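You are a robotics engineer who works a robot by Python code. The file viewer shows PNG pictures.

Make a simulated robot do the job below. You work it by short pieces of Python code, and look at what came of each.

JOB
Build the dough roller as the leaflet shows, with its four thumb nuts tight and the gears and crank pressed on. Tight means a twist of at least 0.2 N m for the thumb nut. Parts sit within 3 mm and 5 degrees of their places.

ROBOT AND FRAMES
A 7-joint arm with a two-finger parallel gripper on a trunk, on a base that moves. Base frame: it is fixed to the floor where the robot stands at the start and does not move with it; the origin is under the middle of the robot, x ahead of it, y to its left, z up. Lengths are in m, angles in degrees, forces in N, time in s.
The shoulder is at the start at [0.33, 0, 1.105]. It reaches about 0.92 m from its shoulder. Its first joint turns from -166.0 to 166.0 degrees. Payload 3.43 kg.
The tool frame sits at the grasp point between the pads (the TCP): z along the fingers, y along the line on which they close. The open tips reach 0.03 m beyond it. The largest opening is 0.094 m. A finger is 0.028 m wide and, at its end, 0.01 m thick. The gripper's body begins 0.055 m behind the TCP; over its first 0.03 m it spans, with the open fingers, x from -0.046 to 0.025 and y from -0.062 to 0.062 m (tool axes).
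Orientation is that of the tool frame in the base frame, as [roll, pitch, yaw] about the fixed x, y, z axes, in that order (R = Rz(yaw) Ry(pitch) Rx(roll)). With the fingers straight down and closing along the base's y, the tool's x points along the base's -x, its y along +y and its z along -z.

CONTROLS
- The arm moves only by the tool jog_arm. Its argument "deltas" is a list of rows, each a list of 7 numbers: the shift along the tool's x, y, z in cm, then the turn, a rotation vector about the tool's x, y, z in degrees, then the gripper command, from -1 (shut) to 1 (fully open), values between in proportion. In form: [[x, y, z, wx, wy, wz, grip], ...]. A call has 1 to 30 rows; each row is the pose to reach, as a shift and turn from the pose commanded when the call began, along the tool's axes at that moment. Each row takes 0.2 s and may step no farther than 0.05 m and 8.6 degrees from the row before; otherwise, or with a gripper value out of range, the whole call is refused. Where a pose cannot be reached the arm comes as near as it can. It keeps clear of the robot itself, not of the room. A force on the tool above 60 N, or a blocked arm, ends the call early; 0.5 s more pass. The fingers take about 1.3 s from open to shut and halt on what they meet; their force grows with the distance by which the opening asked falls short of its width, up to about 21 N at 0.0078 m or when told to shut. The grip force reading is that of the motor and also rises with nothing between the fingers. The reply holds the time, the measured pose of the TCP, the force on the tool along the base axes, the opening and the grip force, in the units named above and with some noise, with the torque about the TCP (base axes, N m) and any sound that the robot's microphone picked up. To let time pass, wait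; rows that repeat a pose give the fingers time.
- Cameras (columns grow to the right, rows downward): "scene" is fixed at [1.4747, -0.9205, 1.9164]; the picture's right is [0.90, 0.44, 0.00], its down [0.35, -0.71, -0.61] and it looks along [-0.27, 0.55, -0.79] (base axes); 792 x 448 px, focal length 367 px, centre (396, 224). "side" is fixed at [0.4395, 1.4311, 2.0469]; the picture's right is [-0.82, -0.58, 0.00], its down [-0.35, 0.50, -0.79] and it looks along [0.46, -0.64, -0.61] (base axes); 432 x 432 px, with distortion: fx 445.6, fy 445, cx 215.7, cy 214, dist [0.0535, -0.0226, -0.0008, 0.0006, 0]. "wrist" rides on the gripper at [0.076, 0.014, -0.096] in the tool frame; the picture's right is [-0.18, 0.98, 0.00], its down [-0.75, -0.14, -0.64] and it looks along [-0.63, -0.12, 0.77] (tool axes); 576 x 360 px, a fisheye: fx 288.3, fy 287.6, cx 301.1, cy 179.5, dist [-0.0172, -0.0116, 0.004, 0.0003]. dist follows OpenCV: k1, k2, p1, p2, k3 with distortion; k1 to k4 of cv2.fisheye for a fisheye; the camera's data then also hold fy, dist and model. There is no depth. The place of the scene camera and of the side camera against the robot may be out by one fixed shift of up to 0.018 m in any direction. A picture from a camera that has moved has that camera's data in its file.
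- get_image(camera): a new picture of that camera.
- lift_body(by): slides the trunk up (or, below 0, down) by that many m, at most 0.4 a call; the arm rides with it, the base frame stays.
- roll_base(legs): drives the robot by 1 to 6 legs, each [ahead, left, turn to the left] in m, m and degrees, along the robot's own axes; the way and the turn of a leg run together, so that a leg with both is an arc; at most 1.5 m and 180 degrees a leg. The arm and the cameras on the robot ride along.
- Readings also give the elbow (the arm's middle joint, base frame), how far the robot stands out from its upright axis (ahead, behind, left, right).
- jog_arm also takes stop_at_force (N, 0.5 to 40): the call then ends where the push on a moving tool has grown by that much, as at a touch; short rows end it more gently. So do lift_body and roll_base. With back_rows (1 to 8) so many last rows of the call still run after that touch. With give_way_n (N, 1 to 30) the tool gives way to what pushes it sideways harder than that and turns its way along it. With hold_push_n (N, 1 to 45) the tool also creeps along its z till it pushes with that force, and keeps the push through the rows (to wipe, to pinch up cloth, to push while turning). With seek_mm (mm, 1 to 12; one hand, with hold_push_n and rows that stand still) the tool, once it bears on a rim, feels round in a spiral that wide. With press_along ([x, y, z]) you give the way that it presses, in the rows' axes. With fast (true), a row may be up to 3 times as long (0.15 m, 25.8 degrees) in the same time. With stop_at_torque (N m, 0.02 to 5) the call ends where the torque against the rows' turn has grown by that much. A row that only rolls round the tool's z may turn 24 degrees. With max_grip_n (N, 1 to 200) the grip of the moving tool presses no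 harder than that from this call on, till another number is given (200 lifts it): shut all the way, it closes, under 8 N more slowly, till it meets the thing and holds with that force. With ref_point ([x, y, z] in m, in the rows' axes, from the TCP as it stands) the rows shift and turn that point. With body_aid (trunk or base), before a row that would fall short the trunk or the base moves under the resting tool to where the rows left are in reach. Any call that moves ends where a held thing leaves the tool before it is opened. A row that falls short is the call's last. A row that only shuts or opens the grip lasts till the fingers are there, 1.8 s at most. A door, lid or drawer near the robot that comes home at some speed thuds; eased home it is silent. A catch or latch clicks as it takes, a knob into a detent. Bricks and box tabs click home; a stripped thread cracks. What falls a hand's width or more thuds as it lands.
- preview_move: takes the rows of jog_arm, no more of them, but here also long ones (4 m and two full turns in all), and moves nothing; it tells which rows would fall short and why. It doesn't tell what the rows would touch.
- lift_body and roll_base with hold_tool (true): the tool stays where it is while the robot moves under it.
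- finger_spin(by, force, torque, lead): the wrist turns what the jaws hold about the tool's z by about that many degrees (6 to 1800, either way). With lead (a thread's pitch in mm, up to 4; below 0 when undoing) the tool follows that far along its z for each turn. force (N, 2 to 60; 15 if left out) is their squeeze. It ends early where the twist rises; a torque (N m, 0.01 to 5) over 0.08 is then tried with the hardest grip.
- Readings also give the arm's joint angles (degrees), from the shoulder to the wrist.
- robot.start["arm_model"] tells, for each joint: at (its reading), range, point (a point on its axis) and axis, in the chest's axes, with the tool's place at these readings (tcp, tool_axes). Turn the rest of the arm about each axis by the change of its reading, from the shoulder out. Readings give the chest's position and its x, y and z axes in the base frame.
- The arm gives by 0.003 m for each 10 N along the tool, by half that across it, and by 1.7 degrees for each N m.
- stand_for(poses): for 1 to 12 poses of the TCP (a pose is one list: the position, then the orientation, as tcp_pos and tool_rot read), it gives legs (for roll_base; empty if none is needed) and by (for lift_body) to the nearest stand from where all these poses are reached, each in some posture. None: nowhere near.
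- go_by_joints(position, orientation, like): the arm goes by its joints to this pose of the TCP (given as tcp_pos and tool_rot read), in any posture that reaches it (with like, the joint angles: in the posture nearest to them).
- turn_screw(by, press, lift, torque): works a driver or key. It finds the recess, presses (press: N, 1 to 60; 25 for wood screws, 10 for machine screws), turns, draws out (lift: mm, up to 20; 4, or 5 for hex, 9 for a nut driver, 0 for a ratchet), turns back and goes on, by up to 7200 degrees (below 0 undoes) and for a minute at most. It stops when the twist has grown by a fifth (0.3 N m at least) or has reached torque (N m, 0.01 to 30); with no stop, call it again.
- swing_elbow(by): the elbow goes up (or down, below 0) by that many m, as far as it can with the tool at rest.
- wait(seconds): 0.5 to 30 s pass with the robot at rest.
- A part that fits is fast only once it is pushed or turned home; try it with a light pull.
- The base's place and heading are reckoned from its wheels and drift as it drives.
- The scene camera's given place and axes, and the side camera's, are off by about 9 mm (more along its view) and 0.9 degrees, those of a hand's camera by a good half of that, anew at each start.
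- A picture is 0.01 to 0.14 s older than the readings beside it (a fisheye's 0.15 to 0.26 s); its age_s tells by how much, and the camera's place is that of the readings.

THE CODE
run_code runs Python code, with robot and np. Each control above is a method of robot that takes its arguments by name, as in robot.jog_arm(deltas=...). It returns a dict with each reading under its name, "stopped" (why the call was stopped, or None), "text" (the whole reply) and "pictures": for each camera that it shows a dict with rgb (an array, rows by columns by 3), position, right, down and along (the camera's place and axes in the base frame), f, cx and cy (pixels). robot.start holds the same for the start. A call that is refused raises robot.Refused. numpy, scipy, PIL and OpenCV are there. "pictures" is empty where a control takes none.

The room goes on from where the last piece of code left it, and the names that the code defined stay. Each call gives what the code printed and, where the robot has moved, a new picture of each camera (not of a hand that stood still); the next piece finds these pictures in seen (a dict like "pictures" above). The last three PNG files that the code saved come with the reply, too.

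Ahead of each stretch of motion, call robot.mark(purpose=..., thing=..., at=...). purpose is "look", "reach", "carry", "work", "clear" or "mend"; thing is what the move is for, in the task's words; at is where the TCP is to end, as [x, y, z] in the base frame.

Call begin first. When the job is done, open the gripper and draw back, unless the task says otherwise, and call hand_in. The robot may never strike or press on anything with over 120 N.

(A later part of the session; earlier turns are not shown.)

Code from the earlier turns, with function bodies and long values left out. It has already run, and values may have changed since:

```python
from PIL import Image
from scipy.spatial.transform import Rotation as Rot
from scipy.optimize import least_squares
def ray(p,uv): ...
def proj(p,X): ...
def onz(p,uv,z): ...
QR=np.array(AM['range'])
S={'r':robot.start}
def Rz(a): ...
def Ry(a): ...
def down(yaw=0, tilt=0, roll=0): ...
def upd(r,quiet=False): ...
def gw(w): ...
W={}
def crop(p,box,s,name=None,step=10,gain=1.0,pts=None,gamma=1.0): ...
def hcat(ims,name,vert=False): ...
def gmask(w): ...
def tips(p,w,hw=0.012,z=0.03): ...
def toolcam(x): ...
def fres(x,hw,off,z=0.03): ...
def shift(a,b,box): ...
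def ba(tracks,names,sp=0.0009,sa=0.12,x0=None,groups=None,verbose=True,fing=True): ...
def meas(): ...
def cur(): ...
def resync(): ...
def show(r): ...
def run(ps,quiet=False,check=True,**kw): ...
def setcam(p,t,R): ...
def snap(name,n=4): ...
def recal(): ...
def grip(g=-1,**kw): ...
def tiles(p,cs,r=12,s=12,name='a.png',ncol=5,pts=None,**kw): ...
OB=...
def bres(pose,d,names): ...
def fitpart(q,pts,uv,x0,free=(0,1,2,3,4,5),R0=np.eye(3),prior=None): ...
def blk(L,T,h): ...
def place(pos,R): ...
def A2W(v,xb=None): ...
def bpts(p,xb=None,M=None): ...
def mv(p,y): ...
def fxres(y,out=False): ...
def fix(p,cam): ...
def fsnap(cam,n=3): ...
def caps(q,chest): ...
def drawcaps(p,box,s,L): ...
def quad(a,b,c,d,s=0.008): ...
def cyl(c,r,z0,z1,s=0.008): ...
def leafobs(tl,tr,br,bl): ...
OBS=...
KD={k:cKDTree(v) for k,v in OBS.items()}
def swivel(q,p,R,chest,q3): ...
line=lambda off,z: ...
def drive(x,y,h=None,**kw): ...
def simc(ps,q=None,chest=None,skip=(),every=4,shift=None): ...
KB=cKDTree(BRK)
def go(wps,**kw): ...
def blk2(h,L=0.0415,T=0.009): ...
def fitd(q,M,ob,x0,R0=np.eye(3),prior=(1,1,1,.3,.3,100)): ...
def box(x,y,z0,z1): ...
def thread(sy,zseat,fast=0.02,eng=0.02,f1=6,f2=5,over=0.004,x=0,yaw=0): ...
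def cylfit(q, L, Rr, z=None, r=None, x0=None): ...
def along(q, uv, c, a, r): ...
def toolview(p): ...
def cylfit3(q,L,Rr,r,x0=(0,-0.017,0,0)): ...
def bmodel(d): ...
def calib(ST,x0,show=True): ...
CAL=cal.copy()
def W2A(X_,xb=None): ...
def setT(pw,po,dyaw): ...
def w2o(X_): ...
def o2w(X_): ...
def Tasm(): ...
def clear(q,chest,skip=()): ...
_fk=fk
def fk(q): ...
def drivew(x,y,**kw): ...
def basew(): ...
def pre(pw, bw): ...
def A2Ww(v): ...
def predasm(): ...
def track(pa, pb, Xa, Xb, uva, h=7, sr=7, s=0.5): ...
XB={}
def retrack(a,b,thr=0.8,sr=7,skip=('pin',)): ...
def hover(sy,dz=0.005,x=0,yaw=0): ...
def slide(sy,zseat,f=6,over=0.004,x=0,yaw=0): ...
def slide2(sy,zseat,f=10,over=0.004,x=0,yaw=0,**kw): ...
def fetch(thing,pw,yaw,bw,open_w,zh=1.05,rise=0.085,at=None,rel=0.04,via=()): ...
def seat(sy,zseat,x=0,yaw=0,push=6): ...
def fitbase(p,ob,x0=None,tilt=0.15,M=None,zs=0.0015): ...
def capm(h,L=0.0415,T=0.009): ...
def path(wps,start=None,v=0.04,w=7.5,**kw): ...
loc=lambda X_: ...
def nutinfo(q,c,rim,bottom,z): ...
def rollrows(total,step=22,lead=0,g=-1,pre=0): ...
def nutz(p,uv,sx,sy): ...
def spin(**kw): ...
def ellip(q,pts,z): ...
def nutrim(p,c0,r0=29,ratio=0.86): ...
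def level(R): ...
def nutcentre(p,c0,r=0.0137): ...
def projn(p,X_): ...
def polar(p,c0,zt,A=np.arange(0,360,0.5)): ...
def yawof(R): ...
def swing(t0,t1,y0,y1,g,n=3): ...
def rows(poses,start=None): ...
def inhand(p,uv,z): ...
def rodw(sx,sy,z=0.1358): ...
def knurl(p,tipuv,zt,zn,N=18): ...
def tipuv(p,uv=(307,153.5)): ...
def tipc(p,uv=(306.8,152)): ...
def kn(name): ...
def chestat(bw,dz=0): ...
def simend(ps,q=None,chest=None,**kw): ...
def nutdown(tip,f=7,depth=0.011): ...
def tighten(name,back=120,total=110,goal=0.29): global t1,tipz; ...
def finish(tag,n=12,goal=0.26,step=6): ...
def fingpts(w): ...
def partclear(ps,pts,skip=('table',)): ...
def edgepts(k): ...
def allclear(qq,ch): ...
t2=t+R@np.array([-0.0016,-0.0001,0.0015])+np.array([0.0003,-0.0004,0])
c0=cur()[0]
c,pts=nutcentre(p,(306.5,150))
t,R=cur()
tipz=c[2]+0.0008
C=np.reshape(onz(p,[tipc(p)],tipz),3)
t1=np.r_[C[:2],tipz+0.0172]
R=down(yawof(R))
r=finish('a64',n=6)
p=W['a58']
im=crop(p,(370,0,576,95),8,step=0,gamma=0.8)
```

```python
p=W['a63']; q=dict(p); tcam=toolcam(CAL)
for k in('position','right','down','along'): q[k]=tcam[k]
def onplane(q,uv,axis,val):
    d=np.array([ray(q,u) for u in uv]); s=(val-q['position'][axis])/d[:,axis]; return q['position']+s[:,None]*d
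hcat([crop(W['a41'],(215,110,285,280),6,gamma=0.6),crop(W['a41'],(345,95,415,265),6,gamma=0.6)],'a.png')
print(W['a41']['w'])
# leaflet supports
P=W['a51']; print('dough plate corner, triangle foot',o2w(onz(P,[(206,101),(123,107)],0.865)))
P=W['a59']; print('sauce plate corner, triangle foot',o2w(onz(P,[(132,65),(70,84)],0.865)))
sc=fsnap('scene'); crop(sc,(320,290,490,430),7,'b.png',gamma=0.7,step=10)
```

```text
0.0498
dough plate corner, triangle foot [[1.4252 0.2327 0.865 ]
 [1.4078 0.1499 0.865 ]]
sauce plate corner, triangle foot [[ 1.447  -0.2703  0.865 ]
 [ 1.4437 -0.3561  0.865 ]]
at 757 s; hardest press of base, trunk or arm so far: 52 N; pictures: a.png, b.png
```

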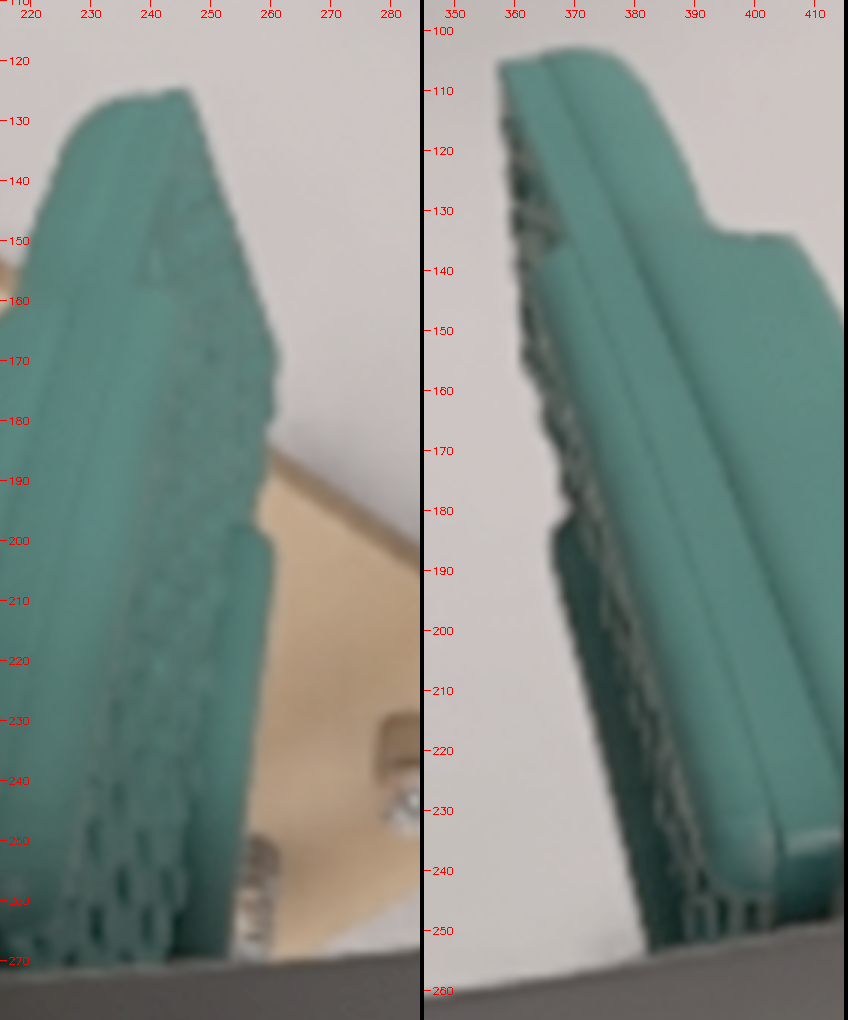

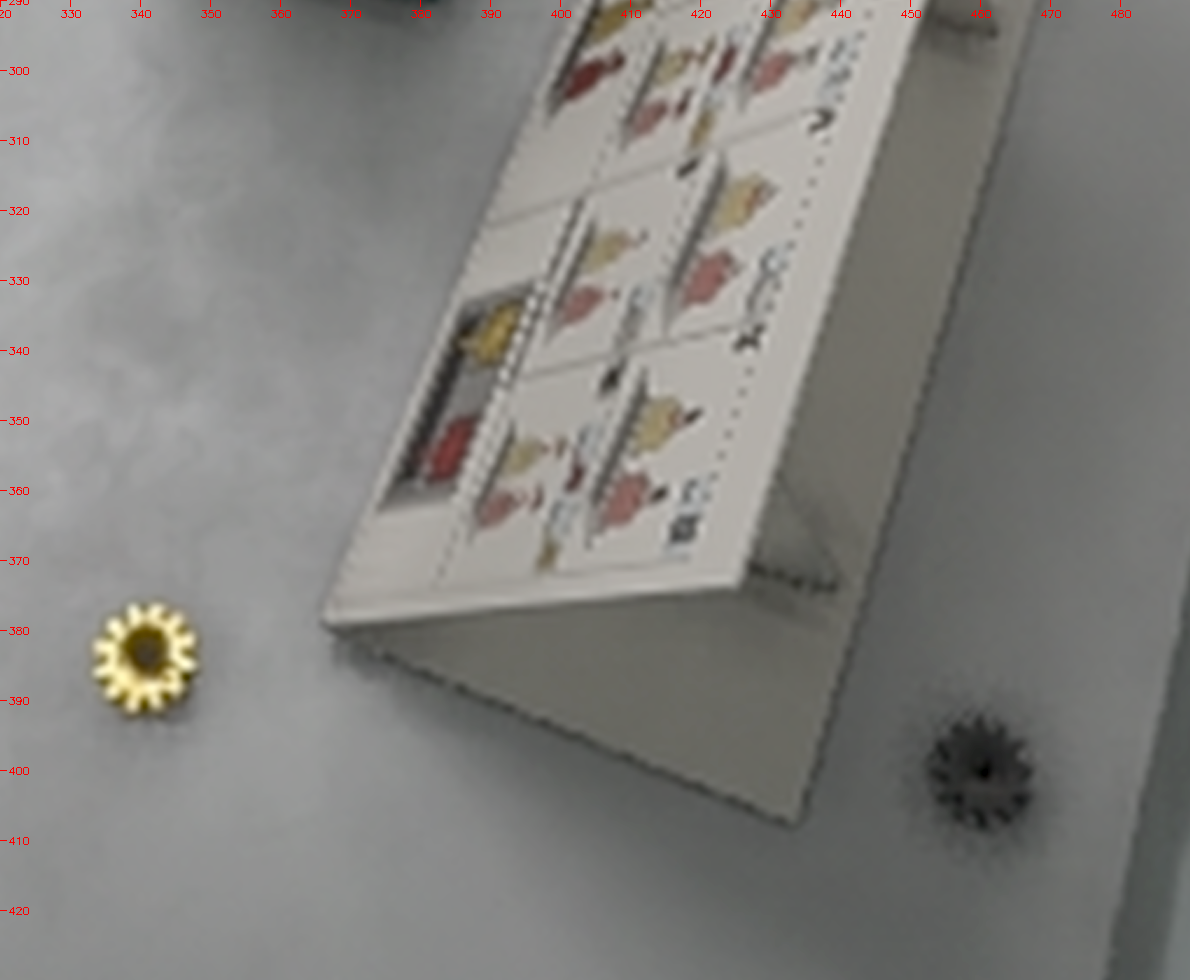

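```python
print('left inner',onplane(q,[(246.5,125),(261.5,170),(238,157),(257,197),(243,160),(260.5,201),(253,268),(224,262)],1,-0.0249).round(4))
print('right inner',onplane(q,[(357.3,105.5),(361.5,155),(369,135),(369.5,180),(364,139),(366,184),(382,253)],1,0.0249).round(4))
hcat([crop(W['a61'],(103,164,139,200),14,gamma=0.7,step=5),crop(W['a42'],(80,133,116,169),14,gamma=0.7,step=5),crop(W['a43'],(73,148,109,184),14,gamma=0.7,step=5)],'a.png')
hcat([crop(W['a63'],(175,55,215,95),10,gamma=0.7,step=5),crop(W['a63'],(90,220,130,260),10,gamma=0.7,step=5),crop(W['a63'],(345,70,385,110),10,gamma=0.7,step=5),crop(W['a63'],(95,105,135,145),10,gamma=0.7,step=5)],'b.png')
```

```text
left inner [[ 0.0155 -0.0249  0.0257]
 [-0.0107 -0.0249  0.0249]
 [ 0.0148 -0.0249  0.0015]
 [-0.0102 -0.0249  0.0048]
 [ 0.0104 -0.0249  0.0055]
 [-0.0151 -0.0249  0.0071]
 [-0.0157 -0.0249 -0.0293]
 [ 0.0081 -0.0249 -0.0422]]
right inner [[ 0.0182  0.0249  0.0208]
 [-0.0086  0.0249  0.0216]
 [ 0.0181  0.0249 -0.0031]
 [-0.0071  0.0249  0.0015]
 [ 0.0081  0.0249  0.0097]
 [-0.0192  0.0249  0.0125]
 [-0.0221  0.0249 -0.0254]]
at 757 s; hardest press of base, trunk or arm so far: 52 N; pictures: a.png, b.png
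```

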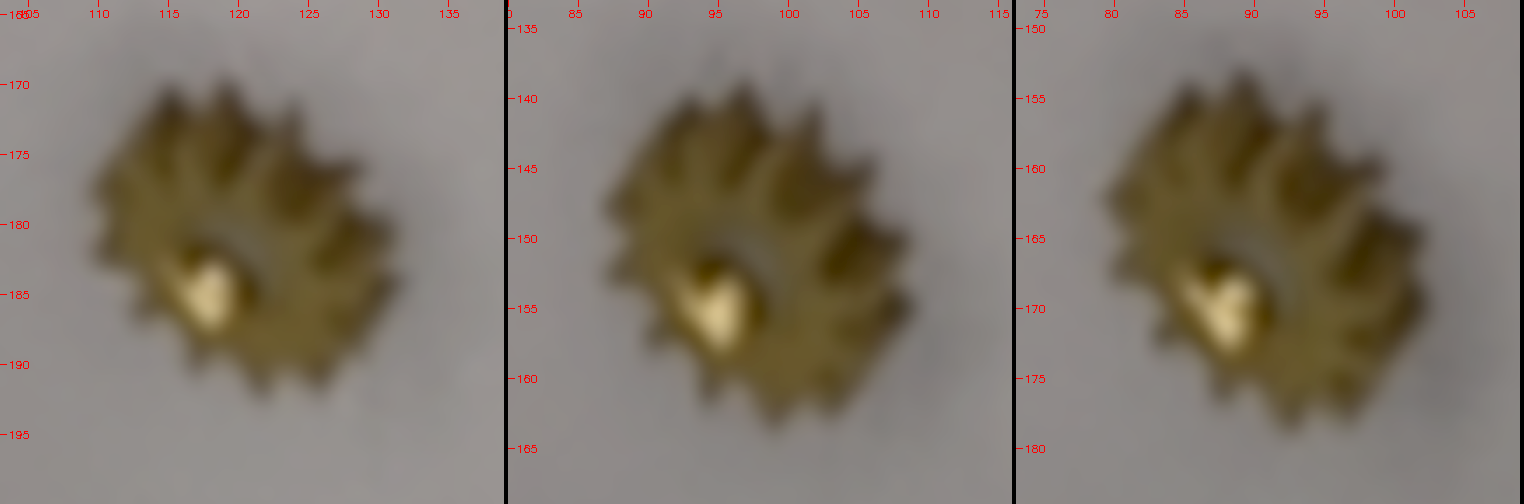

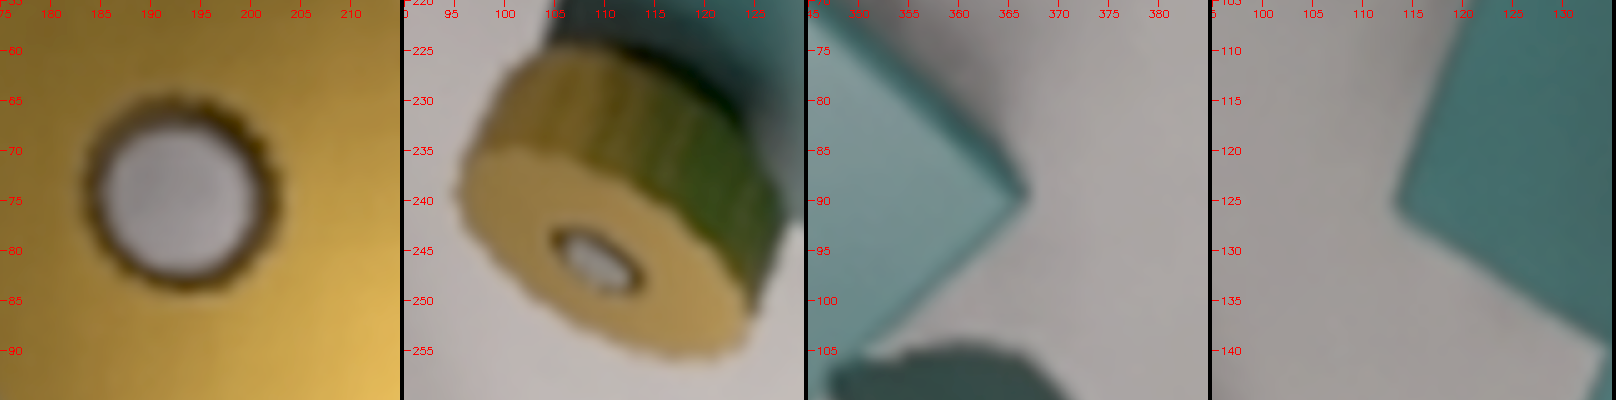

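```python
p=W['a63']
ob={'tipnr':(307.2,152.2),'tipfr':(192.8,75.0),'tipfl':(109.6,246.4),'cornr':(365.7,90),'corfl':(113,128.7)}
xb,_=fitbase(p,ob,tilt=0.3); XB['a63']=xb; OB['a63']=ob
def shaftwire(z,y0,y1,r):
    a=np.radians(np.arange(0,360,20)); P=[np.c_[r*np.cos(a),np.full_like(a,y),z+r*np.sin(a)] for y in (y0,y1)]; return np.concatenate(P)
def aw(P,xb=None): return np.array([A2W(x,xb) for x in P])
P=np.r_[shaftwire(0.0595,-0.091,-0.128,0.005),shaftwire(0.0935,-0.091,-0.107,0.005)]
im1=crop(p,(250,0,335,85),10,pts=proj(p,aw(P,xb)),gamma=0.7)
p2=W['a49_1']; crop(p2,(200,0,480,280),4,'b.png',gamma=0.7,step=20)
Image.fromarray(im1).save('a.png')
```

```text
base [ 1.0742 -0.4282  0.8806  0.1502 -0.2273 -0.7272] rms 0.63 max 0.93
at 757 s; hardest press of base, trunk or arm so far: 52 N; pictures: b.png, a.png
```

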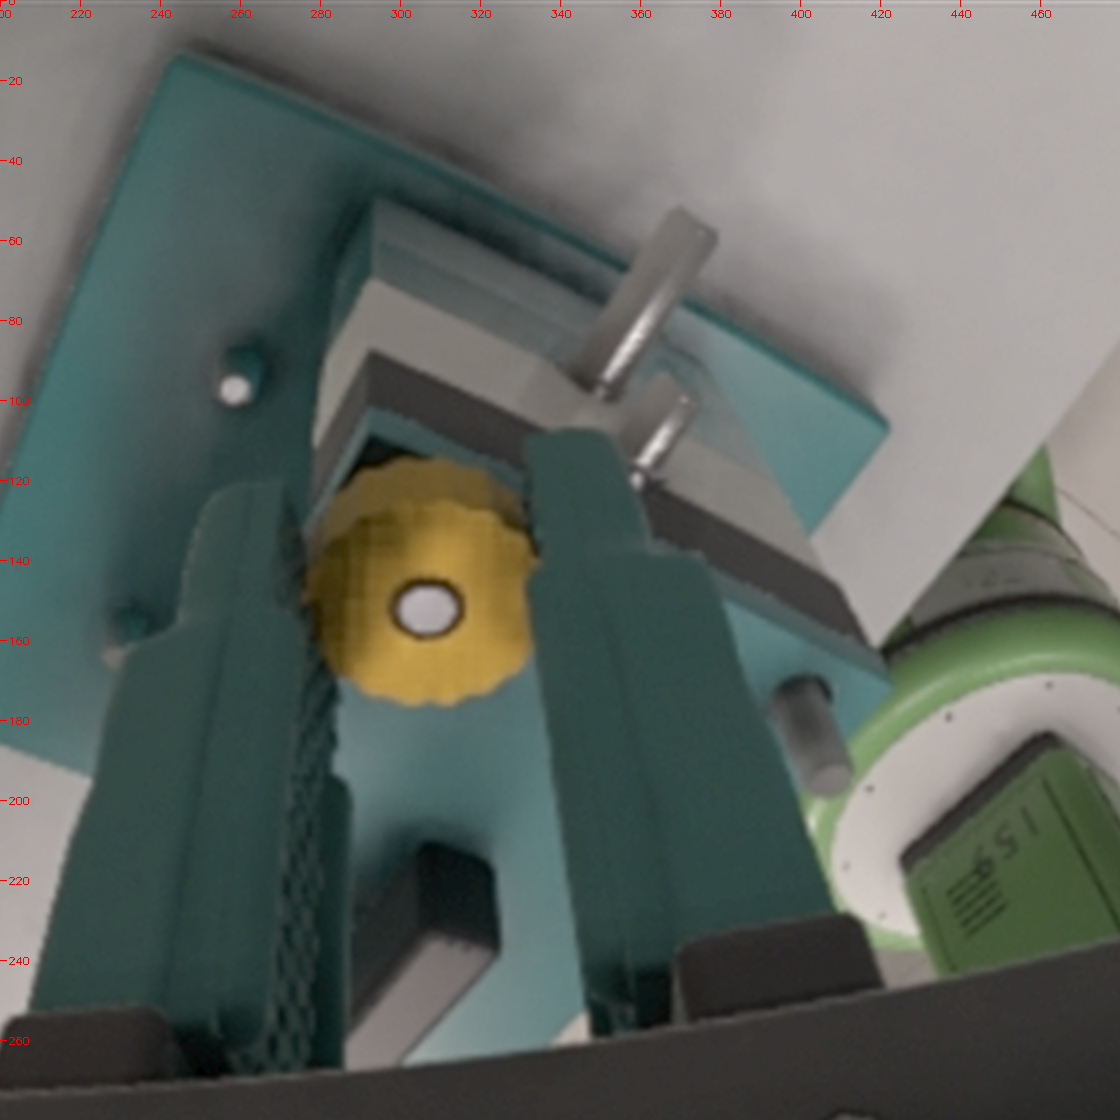

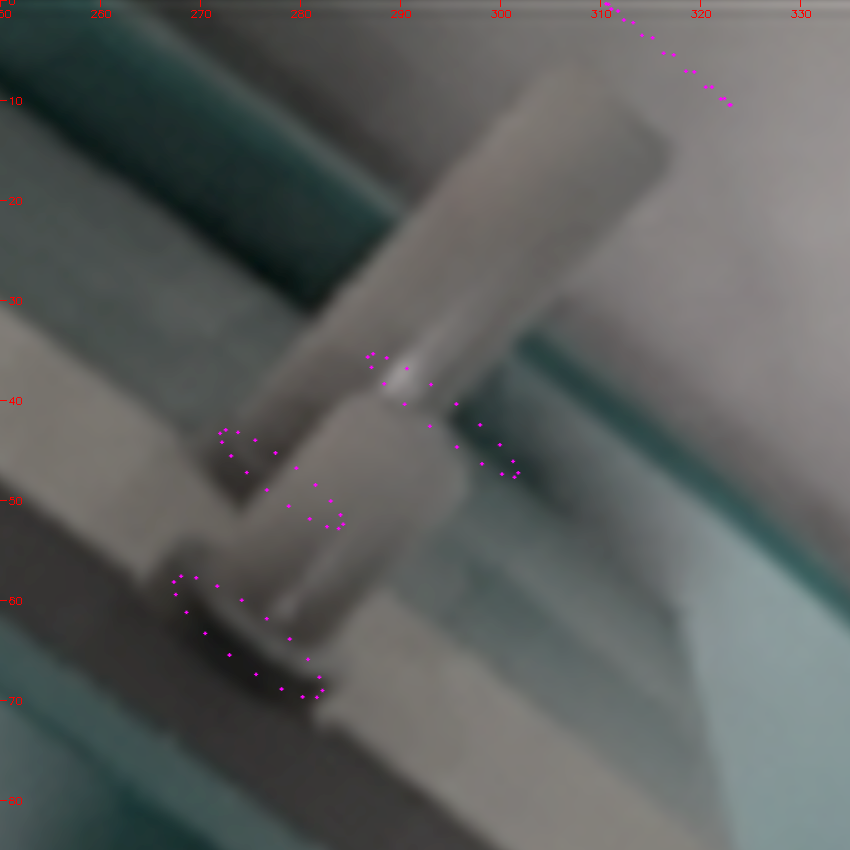

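```python
from scipy.spatial import cKDTree
def tri_pts(A,B,C,n=14): return np.array([A+(B-A)*i/n+(C-A)*j/n for i in range(n+1) for j in range(n+1-i)])
u_=np.array([1.440-1.404,-0.695+0.279,0]); u_/=np.linalg.norm(u_)
sup=[]
for s in (0.085,0.335):
    sup.append(tri_pts(np.array([1.254,-0.291,0.867])+u_*s,np.array([1.437,-0.271,0.867])+u_*s,np.array([1.36,-0.283,1.05])+u_*s))
OBS['saucesup']=np.concatenate(sup); KD['saucesup']=cKDTree(OBS['saucesup'])
sc=fsnap('scene'); crop(sc,(300,200,500,440),4.5,'b.png',gamma=0.7,step=20,pts=np.r_[proj(sc,OBS['saucesup'][::3]),proj(sc,np.array([[1.535,-0.649,0.874],[1.236,-0.747,0.874],[1.44,-0.695,1.129],[1.404,-0.279,1.129]]))])
print(onz(sc,[(460.4,400.2),(340.6,384.2)],0.874))
print('counter',onz(sc,[(237,400),(157,317),(0,247)],0.9),onz(sc,[(237,400),(157,317),(0,247)],0.0))
```

```text
[[ 1.536  -0.6483  0.874 ]
 [ 1.236  -0.7491  0.874 ]]
counter [[ 1.0252 -0.8992  0.9   ]
 [ 0.6685 -0.8254  0.9   ]
 [ 0.0103 -0.8724  0.9   ]] [[ 0.6211 -0.8916  0.    ]
 [-0.0537 -0.7521  0.    ]
 [-1.2992 -0.8409  0.    ]]
at 757 s; hardest press of base, trunk or arm so far: 52 N; pictures: b.png
```

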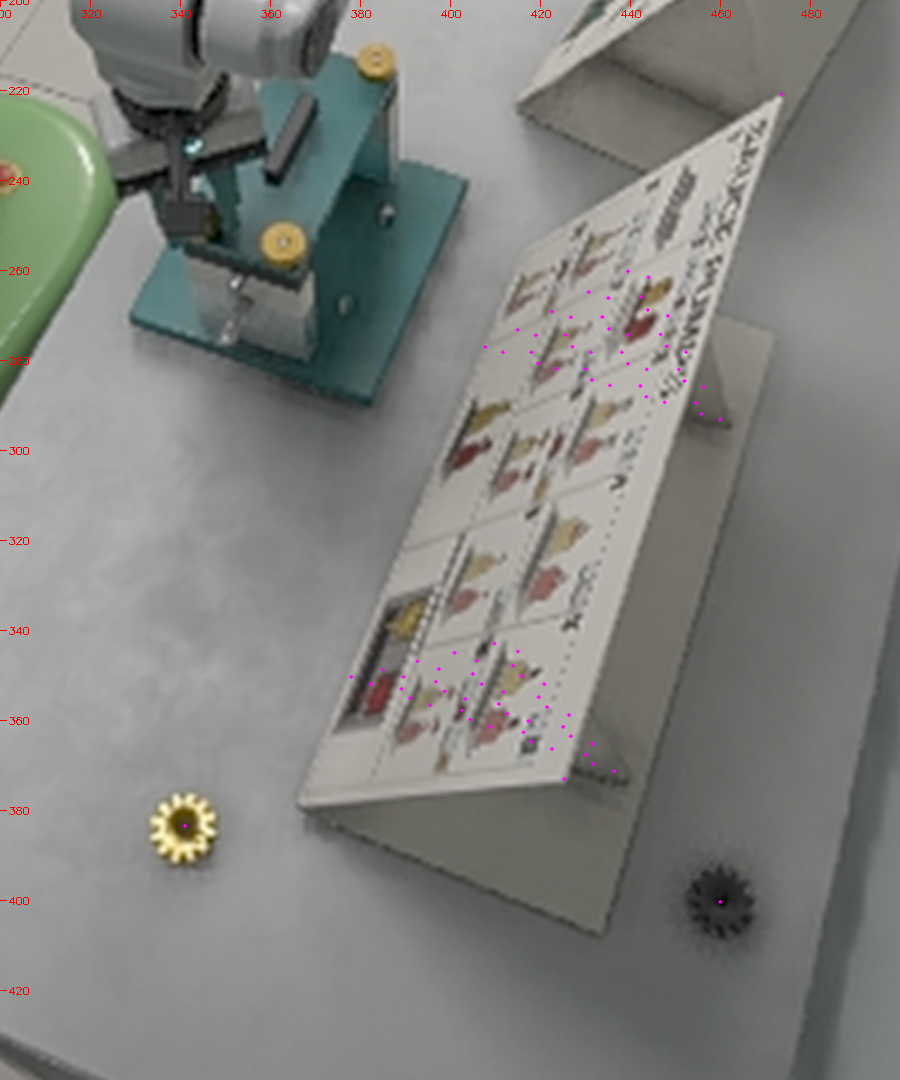

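```python
def chestw(B): return np.r_[B[:2]+(Rz(B[2])@[0.3312,0.004,0])[:2],B[3]]
def fkw(q,B):
    t,R,pts,ax=_fk(q); H=Rz(B[2]); c=chestw(np.array(B,float)); return H@t+c,H@R,pts@H.T+c,ax@H.T
def capsw(q,B):
    t,R,pts,ax=fkw(q,B); w=pts[5]; w0=w-ax[5]*0.0645*np.sign(ax[5]@(w-pts[4])); side=(w0-w)/np.linalg.norm(w0-w)
    return [('upper',pts[1],pts[3],0.055),('elbow',pts[3]-ax[3]*0.03,pts[3]+ax[3]*0.03,0.055),('fore',pts[4],w0,0.042),('wrist',w-side*0.01,w0,0.048),
       ('flange',w,t-R[:,2]*0.125,0.043),('body',t+R@[0,-0.035,-0.08],t+R@[0,0.035,-0.08],0.027),('box',t+R@[-0.035,0,-0.075],t+R@[-0.035,0,-0.12],0.02),
       ('cam',t+R@[0.04,0.007,-0.125],t+R@[0.085,0.016,-0.105],0.022)]
def clearw(q,B,keys=('dough','sauce','saucesup','wall','table','rods'),n=3):
    out=[]; c=chestw(np.array(B,float))
    for nm,a,b,r in capsw(q,B):
        X_=a+(b-a)*np.linspace(0,1,16)[:,None]
        for k in keys: out.append((round(float(KD[k].query(X_)[0].min()-r),3),nm,k))
        if nm in('upper','elbow','fore'): out.append((round(float(KB.query((X_-c)@Rz(B[2]))[0].min()-(0.055 if nm=='upper' else r+0.02)),3),nm,'bracket'))
    return sorted(out)[:n]
def ikw(q,p,R,B,q3):
    def f(y):
        t,Rt,_,_=fkw(np.r_[y[:2],q3,y[2:]],B); return np.r_[p-t,0.3*Rot.from_matrix(R@Rt.T).as_rotvec()]
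    k=[0,1,3,4,5,6]; q=np.array(q,float)
    s=least_squares(f,np.clip(q[k],QR[k,0]+.1,QR[k,1]-.1),bounds=(QR[k,0],QR[k,1]),x_scale=50,max_nfev=40)
    return np.r_[s.x[:2],q3,s.x[2:]],np.linalg.norm(s.fun)
def gearpick(c,yaw,th,lift=0.0015):
    R=down(yaw,-th); corner=np.array([-0.014,0,0.03]) if th>0 else np.array([0,0,0.03])
    return np.r_[c[:2],0.863+lift]-R@corner,R
import time; t0=time.time(); res=[]
gb=np.array([1.536,-0.6485])
for B in ([0.66,-0.43,0,1.40],[0.72,-0.43,0,1.40],[0.70,-0.43,-20,1.40],[0.70,-0.43,-20,1.25]):
  for yaw,th in ((5,0),(-85,0),(-85,25),(-85,45),(-110,25),(-110,45),(-135,35),(-135,45)):
    tp,Rp=gearpick(gb,yaw,th); best=None
    for q3 in (40,70,100,120,140):
        q,e=ikw([-10,60,q3,50,-70,-70,-20-yaw],tp,Rp,B,q3)
        if e<0.001:
            c=clearw(q,B,keys=('sauce','saucesup','wall'))
            if best is None or c[0][0]>best[0][0][0]: best=(c,np.round(q).astype(int))
    print(B,yaw,th,best)
print(time.time()-t0)
```

```text
[0.66, -0.43, 0, 1.4] 5 0 ([(-0.014, 'wrist', 'wall'), (-0.008, 'fore', 'wall'), (-0.004, 'cam', 'sauce')], array([   2,   79,  140,   43, -123,  -49,  -42]))
[0.66, -0.43, 0, 1.4] -85 0 ([(-0.014, 'wrist', 'wall'), (-0.008, 'fore', 'wall'), (0.016, 'body', 'wall')], array([   2,   79,  140,   43, -123,  -49,   48]))
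[0.66, -0.43, 0, 1.4] -85 25 None
[0.66, -0.43, 0, 1.4] -85 45 None
[0.66, -0.43, 0, 1.4] -110 25 ([(0.014, 'wrist', 'wall'), (0.02, 'fore', 'wall'), (0.027, 'cam', 'wall')], array([  15,   76,  140,   33, -103,  -65,   56]))
[0.66, -0.43, 0, 1.4] -110 45 None
[0.66, -0.43, 0, 1.4] -135 35 ([(-0.004, 'fore', 'sauce'), (0.004, 'wrist', 'sauce'), (0.012, 'flange', 'sauce')], array([ 15,  80, 140,  48, -80, -61,  56]))
[0.66, -0.43, 0, 1.4] -135 45 ([(-0.026, 'fore', 'sauce'), (0.017, 'wrist', 'sauce'), (0.018, 'body', 'sauce')], array([ 20,  77, 140,  44, -73, -68,  50]))
[0.72, -0.43, 0, 1.4] 5 0 ([(-0.025, 'wrist', 'wall'), (-0.019, 'fore', 'wall'), (-0.004, 'cam', 'sauce')], array([  -1,   83,  140,   61, -113,  -44,  -58]))
[0.72, -0.43, 0, 1.4] -85 0 ([(-0.025, 'wrist', 'wall'), (-0.019, 'fore', 'wall'), (0.016, 'body', 'wall')], array([  -1,   83,  140,   61, -113,  -44,   32]))
[0.72, -0.43, 0, 1.4] -85 25 ([(-0.021, 'wrist', 'wall'), (-0.016, 'fore', 'sauce'), (-0.015, 'fore', 'wall')], array([  4,  54,  70,  46, -36, -98,  37]))
[0.72, -0.43, 0, 1.4] -85 45 None
[0.72, -0.43, 0, 1.4] -110 25 ([(0.008, 'wrist', 'wall'), (0.014, 'fore', 'wall'), (0.024, 'fore', 'sauce')], array([  0,  65, 100,  55, -55, -85,  45]))
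[0.72, -0.43, 0, 1.4] -110 45 ([(0.007, 'fore', 'sauce'), (0.04, 'wrist', 'wall'), (0.046, 'fore', 'wall')], array([ 24,  74, 140,  35, -89, -80,  40]))
[0.72, -0.43, 0, 1.4] -135 35 ([(0.003, 'wrist', 'sauce'), (0.009, 'fore', 'sauce'), (0.012, 'flange', 'sauce')], array([  5,  74, 120,  64, -56, -77,  48]))
[0.72, -0.43, 0, 1.4] -135 45 ([(-0.012, 'fore', 'sauce'), (0.015, 'wrist', 'sauce'), (0.018, 'body', 'sauce')], array([ 19,  79, 140,  59, -69, -73,  38]))
[0.7, -0.43, -20, 1.4] 5 0 ([(-0.016, 'wrist', 'wall'), (-0.01, 'fore', 'wall'), (-0.004, 'cam', 'sauce')], array([ -34,   83,  140,   61, -113,  -44,  -45]))
[0.7, -0.43, -20, 1.4] -85 0 ([(-0.016, 'wrist', 'wall'), (-0.01, 'fore', 'wall'), (0.016, 'body', 'wall')], array([ -34,   83,  140,   61, -113,  -44,   45]))
[0.7, -0.43, -20, 1.4] -85 25 ([(-0.021, 'wrist', 'wall'), (-0.015, 'fore', 'wall'), (0.016, 'body', 'wall')], array([-30,  65, 100,  48, -60, -86,  38]))
[0.7, -0.43, -20, 1.4] -85 45 ([(-0.015, 'wrist', 'wall'), (-0.009, 'fore', 'wall'), (-0.008, 'fore', 'sauce')], array([ -7,  63, 100,  16, -57, -92,  45]))
[0.7, -0.43, -20, 1.4] -110 25 ([(0.009, 'wrist', 'wall'), (0.015, 'fore', 'wall'), (0.027, 'cam', 'wall')], array([-30,  75, 120,  59, -69, -72,  48]))
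[0.7, -0.43, -20, 1.4] -110 45 ([(0.013, 'fore', 'sauce'), (0.039, 'wrist', 'wall'), (0.045, 'fore', 'wall')], array([-12,  77, 140,  48, -79, -76,  39]))
[0.7, -0.43, -20, 1.4] -135 35 ([(0.002, 'wrist', 'sauce'), (0.008, 'fore', 'sauce'), (0.012, 'flange', 'sauce')], array([-21,  84, 140,  70, -66, -61,  45]))
[0.7, -0.43, -20, 1.4] -135 45 ([(-0.011, 'fore', 'sauce'), (0.015, 'wrist', 'sauce'), (0.018, 'body', 'sauce')], array([-17,  81, 140,  69, -59, -70,  39]))
[0.7, -0.43, -20, 1.25] 5 0 ([(-0.016, 'fore', 'sauce'), (-0.016, 'wrist', 'wall'), (-0.01, 'fore', 'wall')], array([ -50,   57,   70,   79,  -54, -100,  -45]))
[0.7, -0.43, -20, 1.25] -85 0 ([(-0.016, 'fore', 'sauce'), (-0.016, 'wrist', 'wall'), (-0.01, 'fore', 'wall')], array([ -50,   57,   70,   79,  -54, -100,   45]))
[0.7, -0.43, -20, 1.25] -85 25 ([(-0.025, 'wrist', 'wall'), (-0.019, 'fore', 'wall'), (-0.0, 'fore', 'sauce')], array([-37,  80, 100,  68, -71, -98,  32]))
[0.7, -0.43, -20, 1.25] -85 45 ([(-0.021, 'wrist', 'wall'), (-0.015, 'fore', 'wall'), (-0.009, 'fore', 'sauce')], array([ -24,   77,  100,   54,  -60, -112,   35]))
[0.7, -0.43, -20, 1.25] -110 25 ([(0.008, 'wrist', 'wall'), (0.014, 'fore', 'wall'), (0.027, 'cam', 'wall')], array([-35,  93, 120,  77, -81, -79,  45]))
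[0.7, -0.43, -20, 1.25] -110 45 ([(0.016, 'fore', 'sauce'), (0.038, 'wrist', 'wall'), (0.044, 'fore', 'wall')], array([-17,  98, 140,  72, -87, -81,  35]))
[0.7, -0.43, -20, 1.25] -135 35 ([(0.003, 'fore', 'sauce'), (0.003, 'wrist', 'sauce'), (0.012, 'flange', 'sauce')], array([-35,  94, 120,  89, -63, -79,  52]))
[0.7, -0.43, -20, 1.25] -135 45 ([(-0.013, 'fore', 'sauce'), (0.015, 'wrist', 'sauce'), (0.018, 'body', 'sauce')], array([-20, 103, 140,  88, -70, -73,  38]))
3.130389451980591
at 757 s; hardest press of base, trunk or arm so far: 52 N; pictures: none, as the robot has not moved
```

```python
ay=S['asm0'][5]
def mountR(th,ayaw): return down(90+ayaw,90-th)
def limmargin(q): return np.minimum(q-QR[:,0],QR[:,1]-q).min()
for th in (35,0):
  tp,Rp=gearpick(np.array([0,0]),0,th); hg=Rp.T@(np.array([0,0,0.863])-tp); ng=Rp.T@np.array([0,0,-1.]); print('th',th,'gear front centre in tool',hg.round(4),'normal',ng.round(3))
  Rm=mountR(th,ay) if th else down(ay+90,90)@Rz(180); print((Rm@ng).round(3))
  for B in ([0.43,-0.24,0,1.40],[0.43,-0.43,0,1.40],[0.33,-0.43,0,1.40],[0.43,-0.43,-20,1.40],[0.35,-0.40,-25,1.40],[0.43,-0.43,0,1.30],[0.55,-0.43,-20,1.4]):
    tm=A2Ww([0,-0.11,0.0595])-Rm@hg; out=[]
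    for q3 in (70,90,110,130,145):
        q,e=ikw([-10,60,q3,80,-70,-90,-100 if th else 80],tm,Rm,B,q3)
        if e<0.001: out.append((np.round(q).astype(int).tolist(),clearw(q,B,n=1)[0]))
    print(B,out)
```

```text
th 35 gear front centre in tool [-0.0149 -0.      0.0312] normal [-0.574 -0.     0.819]
[-0.085  0.996 -0.   ]
[0.43, -0.24, 0, 1.4] [([25, 67, 110, 38, -74, -113, -163], (0.048, 'cam', 'table')), ([29, 73, 130, 38, -96, -105, -164], (0.048, 'cam', 'table')), ([32, 76, 145, 38, -111, -99, -163], (0.048, 'cam', 'table'))]
[0.43, -0.43, 0, 1.4] []
[0.33, -0.43, 0, 1.4] [([-5, 68, 110, 55, -57, -111, -153], (0.048, 'cam', 'table')), ([2, 76, 130, 53, -79, -100, -157], (0.048, 'cam', 'table')), ([7, 81, 145, 53, -95, -92, -157], (0.048, 'cam', 'table'))]
[0.43, -0.43, -20, 1.4] [([-41, 77, 130, 83, -67, -103, -169], (0.048, 'cam', 'table'))]
[0.35, -0.4, -25, 1.4] [([-46, 67, 110, 65, -47, -111, -148], (0.048, 'cam', 'table')), ([-39, 78, 130, 63, -70, -98, -155], (0.048, 'cam', 'table')), ([-31, 83, 145, 62, -85, -88, -157], (0.048, 'cam', 'table'))]
[0.43, -0.43, 0, 1.3] []
[0.55, -0.43, -20, 1.4] []
th 0 gear front centre in tool [ 0.     -0.      0.0315] normal [ 0. -0.  1.]
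[-0.085  0.996 -0.   ]
[0.43, -0.24, 0, 1.4] []
[0.43, -0.43, 0, 1.4] []
[0.33, -0.43, 0, 1.4] []
[0.43, -0.43, -20, 1.4] []
[0.35, -0.4, -25, 1.4] [([-15, 62, 145, 22, -69, -112, 40], (0.019, 'box', 'table'))]
[0.43, -0.43, 0, 1.3] []
[0.55, -0.43, -20, 1.4] []
at 757 s; hardest press of base, trunk or arm so far: 52 N; pictures: none, as the robot has not moved
```

```python
TH=36
def mountR(th,ayaw,rho=0): return Rz(ayaw)@Ry(-rho)@down(90,90-th)   # rho>0: hand leans toward the robot
tp,Rp=gearpick(np.array([0,0]),0,TH); hg=Rp.T@(np.array([0,0,0.863])-tp); ng=Rp.T@np.array([0,0,-1.])
print(mountR(TH,0,25)[:,2].round(2),(mountR(TH,0,25)@ng).round(3))
for rho in (0,20,35):
  Rm=mountR(TH,ay,rho)
  for B in ([0.36,-0.40,-20,1.40],[0.42,-0.40,-20,1.40],[0.36,-0.40,-10,1.40]):
    tm=A2Ww([0,-0.10,0.0595])-Rm@hg; out=[]
    for q3 in (80,95,110,125):
        q,e=ikw([-10,60,q3,80,-70,-90,-130],tm,Rm,B,q3)
        if e<0.001: out.append((np.round(q).astype(int).tolist(),clearw(q,B,n=1)[0]))
    print(rho,B,out)
print()
for B in ([0.68,-0.40,-20,1.40],[0.72,-0.40,-20,1.40],[0.72,-0.40,-10,1.40]):
  for yaw,th in ((-110,36),(-117,36),(-113,32)):
    tp,Rp=gearpick(gb,yaw,th); out=[]
    for q3 in (100,115,130):
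        q,e=ikw([-10,60,q3,50,-70,-70,-20-yaw],tp,Rp,B,q3)
        if e<0.001: out.append((np.round(q).astype(int).tolist(),clearw(q,B,keys=('sauce','saucesup','wall'),n=2)))
    print(B,yaw,th,out)
```

```text
[ 0.25  0.81 -0.53] [ 0.  1. -0.]
0 [0.36, -0.4, -20, 1.4] [([-42, 67, 110, 70, -48, -113, -152], (0.051, 'cam', 'table')), ([-36, 76, 125, 68, -66, -102, -158], (0.051, 'cam', 'table'))]
0 [0.42, -0.4, -20, 1.4] [([-40, 74, 125, 81, -64, -107, -167], (0.051, 'cam', 'table'))]
0 [0.36, -0.4, -10, 1.4] [([-24, 67, 110, 68, -53, -114, -156], (0.051, 'cam', 'table')), ([-19, 75, 125, 66, -71, -103, -162], (0.051, 'cam', 'table'))]
20 [0.36, -0.4, -20, 1.4] [([-46, 64, 110, 80, -34, -115, -168], (0.046, 'cam', 'table'))]
20 [0.42, -0.4, -20, 1.4] [([-103, -8, 95, 109, 67, -101, -98], (0.046, 'cam', 'table'))]
20 [0.36, -0.4, -10, 1.4] []
35 [0.36, -0.4, -20, 1.4] []
35 [0.42, -0.4, -20, 1.4] []
35 [0.36, -0.4, -10, 1.4] []

[0.68, -0.4, -20, 1.4] -110 36 [([-21, 65, 100, 47, -46, -86, 52], [(-0.009, 'fore', 'sauce'), (0.031, 'wrist', 'wall')]), ([-18, 70, 115, 45, -62, -80, 49], [(0.005, 'fore', 'sauce'), (0.029, 'wrist', 'wall')]), ([-14, 75, 130, 44, -77, -74, 47], [(0.014, 'fore', 'sauce'), (0.028, 'wrist', 'wall')])]
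[0.68, -0.4, -20, 1.4] -117 36 [([-25, 64, 100, 53, -42, -86, 55], [(-0.014, 'fore', 'sauce'), (0.035, 'body', 'sauce')]), ([-21, 71, 115, 51, -58, -79, 51], [(0.002, 'fore', 'sauce'), (0.035, 'body', 'sauce')]), ([-16, 76, 130, 49, -73, -72, 48], [(0.011, 'fore', 'sauce'), (0.035, 'body', 'sauce')])]
[0.68, -0.4, -20, 1.4] -113 32 [([-25, 65, 100, 51, -47, -84, 55], [(-0.005, 'fore', 'sauce'), (0.029, 'wrist', 'wall')]), ([-22, 71, 115, 49, -63, -77, 51], [(0.012, 'fore', 'sauce'), (0.027, 'wrist', 'wall')]), ([-18, 77, 130, 48, -78, -70, 49], [(0.022, 'fore', 'sauce'), (0.026, 'wrist', 'wall')])]
[0.72, -0.4, -20, 1.4] -110 36 [([-27, 63, 100, 59, -43, -92, 47], [(-0.002, 'fore', 'sauce'), (0.028, 'wrist', 'wall')]), ([-23, 70, 115, 57, -59, -85, 41], [(0.02, 'fore', 'sauce'), (0.026, 'wrist', 'wall')]), ([-17, 77, 130, 56, -74, -76, 38], [(0.025, 'wrist', 'wall'), (0.031, 'fore', 'sauce')])]
[0.72, -0.4, -20, 1.4] -117 36 [([-29, 62, 100, 64, -38, -92, 51], [(-0.009, 'fore', 'sauce'), (0.035, 'body', 'sauce')]), ([-25, 70, 115, 62, -54, -84, 44], [(0.015, 'fore', 'sauce'), (0.035, 'body', 'sauce')]), ([-19, 78, 130, 60, -70, -74, 40], [(0.025, 'fore', 'sauce'), (0.035, 'body', 'sauce')])]
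[0.72, -0.4, -20, 1.4] -113 32 [([-30, 63, 100, 63, -43, -90, 49], [(0.0, 'fore', 'sauce'), (0.027, 'wrist', 'wall')]), ([-26, 71, 115, 61, -59, -81, 44], [(0.024, 'wrist', 'wall'), (0.025, 'fore', 'sauce')]), ([-20, 78, 130, 60, -74, -72, 40], [(0.023, 'wrist', 'wall'), (0.029, 'fore', 'wall')])]
[0.72, -0.4, -10, 1.4] -110 36 [([-7, 63, 100, 53, -47, -92, 44], [(0.006, 'fore', 'sauce'), (0.027, 'wrist', 'wall')]), ([-4, 70, 115, 51, -63, -85, 40], [(0.023, 'fore', 'sauce'), (0.025, 'wrist', 'wall')]), ([1, 76, 130, 50, -79, -77, 38], [(0.024, 'wrist', 'wall'), (0.03, 'fore', 'wall')])]
[0.72, -0.4, -10, 1.4] -117 36 [([-10, 63, 100, 58, -43, -92, 47], [(0.001, 'fore', 'sauce'), (0.035, 'body', 'sauce')]), ([-6, 70, 115, 56, -59, -84, 42], [(0.019, 'fore', 'sauce'), (0.035, 'body', 'sauce')]), ([-1, 77, 130, 55, -74, -76, 39], [(0.027, 'fore', 'sauce'), (0.035, 'body', 'sauce')])]
[0.72, -0.4, -10, 1.4] -113 32 [([-11, 63, 100, 57, -47, -90, 46], [(0.01, 'fore', 'sauce'), (0.025, 'wrist', 'wall')]), ([-7, 71, 115, 56, -63, -82, 41], [(0.024, 'wrist', 'wall'), (0.03, 'fore', 'sauce')]), ([-2, 77, 130, 55, -78, -73, 39], [(0.023, 'wrist', 'wall'), (0.029, 'fore', 'wall')])]
at 757 s; hardest press of base, trunk or arm so far: 52 N; pictures: none, as the robot has not moved
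```

```python
def Bnow():
    x,y,h=S['r']['robot x, y, heading']; return np.r_[o2w([x,y,0])[:2],h-S['T'][2],S['r']['chest position'][2]]
def driveB(B,**kw):
    b=Bnow(); d=(Rz(-b[2])@np.r_[np.array(B[:2])-b[:2],0])[:2]; th=np.radians(B[2]-b[2])
    if abs(th)>1e-3: d=np.linalg.solve(np.array([[np.sin(th),-(1-np.cos(th))],[1-np.cos(th),np.sin(th)]])/th,d)
    r=upd(robot.roll_base(legs=[[float(d[0]),float(d[1]),float(np.degrees(th))]],**kw)); resync(); print('base now',Bnow().round(3)); return r
def preB(pw,Rw,B):
    # pose (odometry) the tool must have now to be at world pose (pw,Rw) once the base stands at B
    b=Bnow(); D=Rz(b[2]-B[2]); p=D@(np.array(pw,float)-np.r_[B[:2],0])+np.r_[b[:2],0]
    return w2o(p),Rz(S['T'][2])@D@Rw
def Ro(Rw): return Rz(S['T'][2])@Rw
S['asm']=XB['a63']; Tasm()
B1=[0.715,-0.40,-12]
t,R=cur(); y0=yawof(R)%360; pp,Rr=preB([1.33,-0.80,1.075],down(-112,-15),B1); print(Bnow(),t,pp,yawof(Rr))
ta=t+[0,0,0.04]
ps1=path([(ta,down(y0+12),None),((ta+pp)/2+[0,0,0.005],down(y0+65,-4),gw(0.056)),(pp,Rr,gw(0.056))],v=0.045,w=8.4,blend=0.02); print(len(ps1))
q=simc(ps1,every=5); print(robot.preview_move(deltas=rows(ps1))['text'][:200])
b0=Bnow()
for f in (0,.25,.5,.75,1): 
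    B=np.r_[b0[:3]+(np.array(B1)-b0[:3])*f,1.40]; print(f,fkw(q,B)[0].round(3),clearw(q,B,n=2))
```

```text
[ 0.4322 -0.2473 -1.1773  1.3968] [ 1.0421 -0.5076  1.0327] [ 1.0605 -0.5895  1.075 ] -106.80000000000001
21
0 [ 1.042 -0.508  1.044] [-30.  72. 100. 112. -69. -88. 137.] e0.000 [ 1.08 -0.18  1.27] (0.08, 'body', 'rods')
5 [ 1.046 -0.526  1.075] [-26.  75.  97. 112. -71. -90. 102.] e0.000 [ 1.09 -0.2   1.29] (0.088, 'upper', 'bracket')
10 [ 1.052 -0.55   1.078] [-20.  76.  96. 109. -70. -92.  67.] e0.000 [ 1.1  -0.23  1.3 ] (0.101, 'upper', 'bracket')
15 [ 1.057 -0.572  1.077] [-13.  78.  97. 102. -72. -95.  35.] e0.000 [ 1.11 -0.28  1.31] (0.115, 'upper', 'bracket')
20 [ 1.061 -0.59   1.075] [ -7.  80.  99.  94. -76. -97.  11.] e0.000 [ 1.11 -0.32  1.33] (0.124, 'upper', 'bracket')
worst (0.08, 'body', 'rods')
every row is in reach
0 [ 1.11  -0.525  1.078] [(0.124, 'upper', 'bracket'), (0.138, 'body', 'rods')]
0.25 [ 1.167 -0.595  1.078] [(0.124, 'upper', 'bracket'), (0.187, 'body', 'rods')]
0.5 [ 1.223 -0.664  1.078] [(0.124, 'upper', 'bracket'), (0.15, 'body', 'sauce')]
0.75 [ 1.276 -0.733  1.078] [(0.121, 'body', 'sauce'), (0.124, 'upper', 'bracket')]
1 [ 1.329 -0.8    1.078] [(0.099, 'cam', 'sauce'), (0.12, 'elbow', 'sauce')]
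at 757 s; hardest press of base, trunk or arm so far: 52 N; pictures: scene, wrist, side
```

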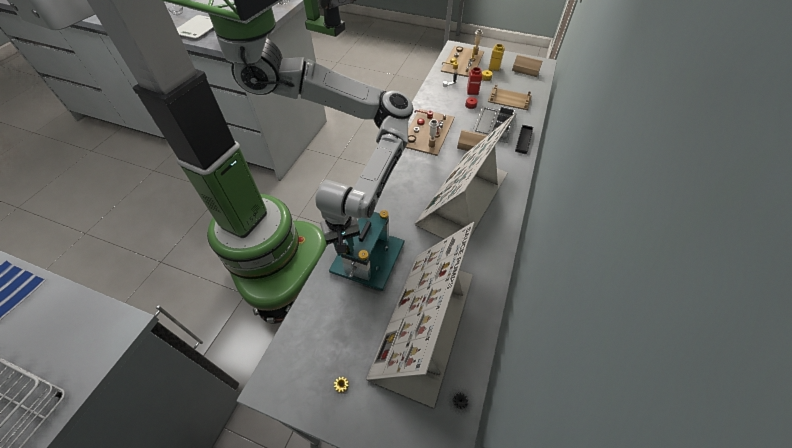

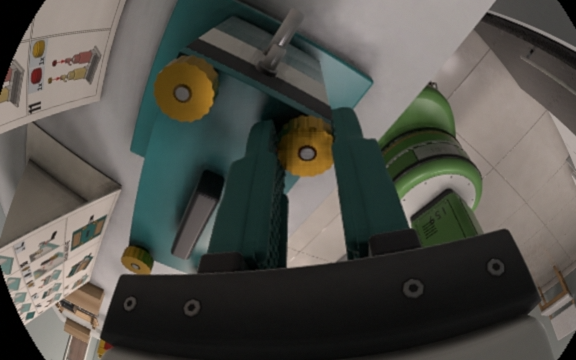

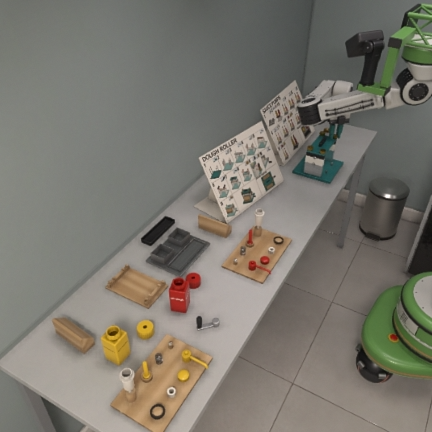

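```python
robot.mark(purpose='clear',thing='thumb nut',at=list(t+[0,0,0.04]))
grip(gw(0.04),quiet=True)
robot.mark(purpose='reach',thing='black gear',at=list(w2o(gearpick(gb,-112,TH)[0])))
ps1=path([(ta,down(y0+12),None),((ta+pp)/2+[0,0,0.005],down(y0+65,-4),gw(0.056)),(pp,Rr,gw(0.056))],v=0.045,w=8.4,blend=0.02)
r=run(ps1); assert not r['stopped']
driveB(B1); upd(robot.wait(seconds=0.5),True); print(S['r']['joint angles'])
p=snap('a66'); crop(p,(0,0,576,360),2,'k.png',step=50,gamma=0.8,pts=[proj(p,w2o(x)) for x in([1.536,-0.6485,0.874],[1.236,-0.749,0.874],[1.44,-0.695,1.129],[1.29,-0.707,0.869])])
```

```text
t=762.5 tcp [ 1.0595 -0.5888  1.0749] rot [-179.7, -15.3, 72.9] F [-0.1, -0.3, 0.6] T [-0.04, -0.03, -0.01] w 0.0556 gf 0.1 | stop: None
   >> hardest press of base, trunk or arm so far: 52 N
   >> stops so far: 2
   meas-cmd mm [-1.2  0.5  0.4] deg [ 0.31  0.14 -0.23]
t=765.7 tcp [ 1.2444 -0.886   1.0738] rot [-179.8, -15.1, 61.8] F [0.4, -1.2, 0.2] T [0.0, 0.03, -0.04] w 0.0556 gf 0.0 | stop: None
   >> hardest press of base, trunk or arm so far: 52 N
   >> stops so far: 2
base now [  0.717  -0.397 -12.177   1.398]
[-7.1, 77.7, 96.5, 94.6, -74.3, -99.6, 11.7]
at 766 s; hardest press of base, trunk or arm so far: 52 N; pictures: scene, wrist, side, k.png
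```

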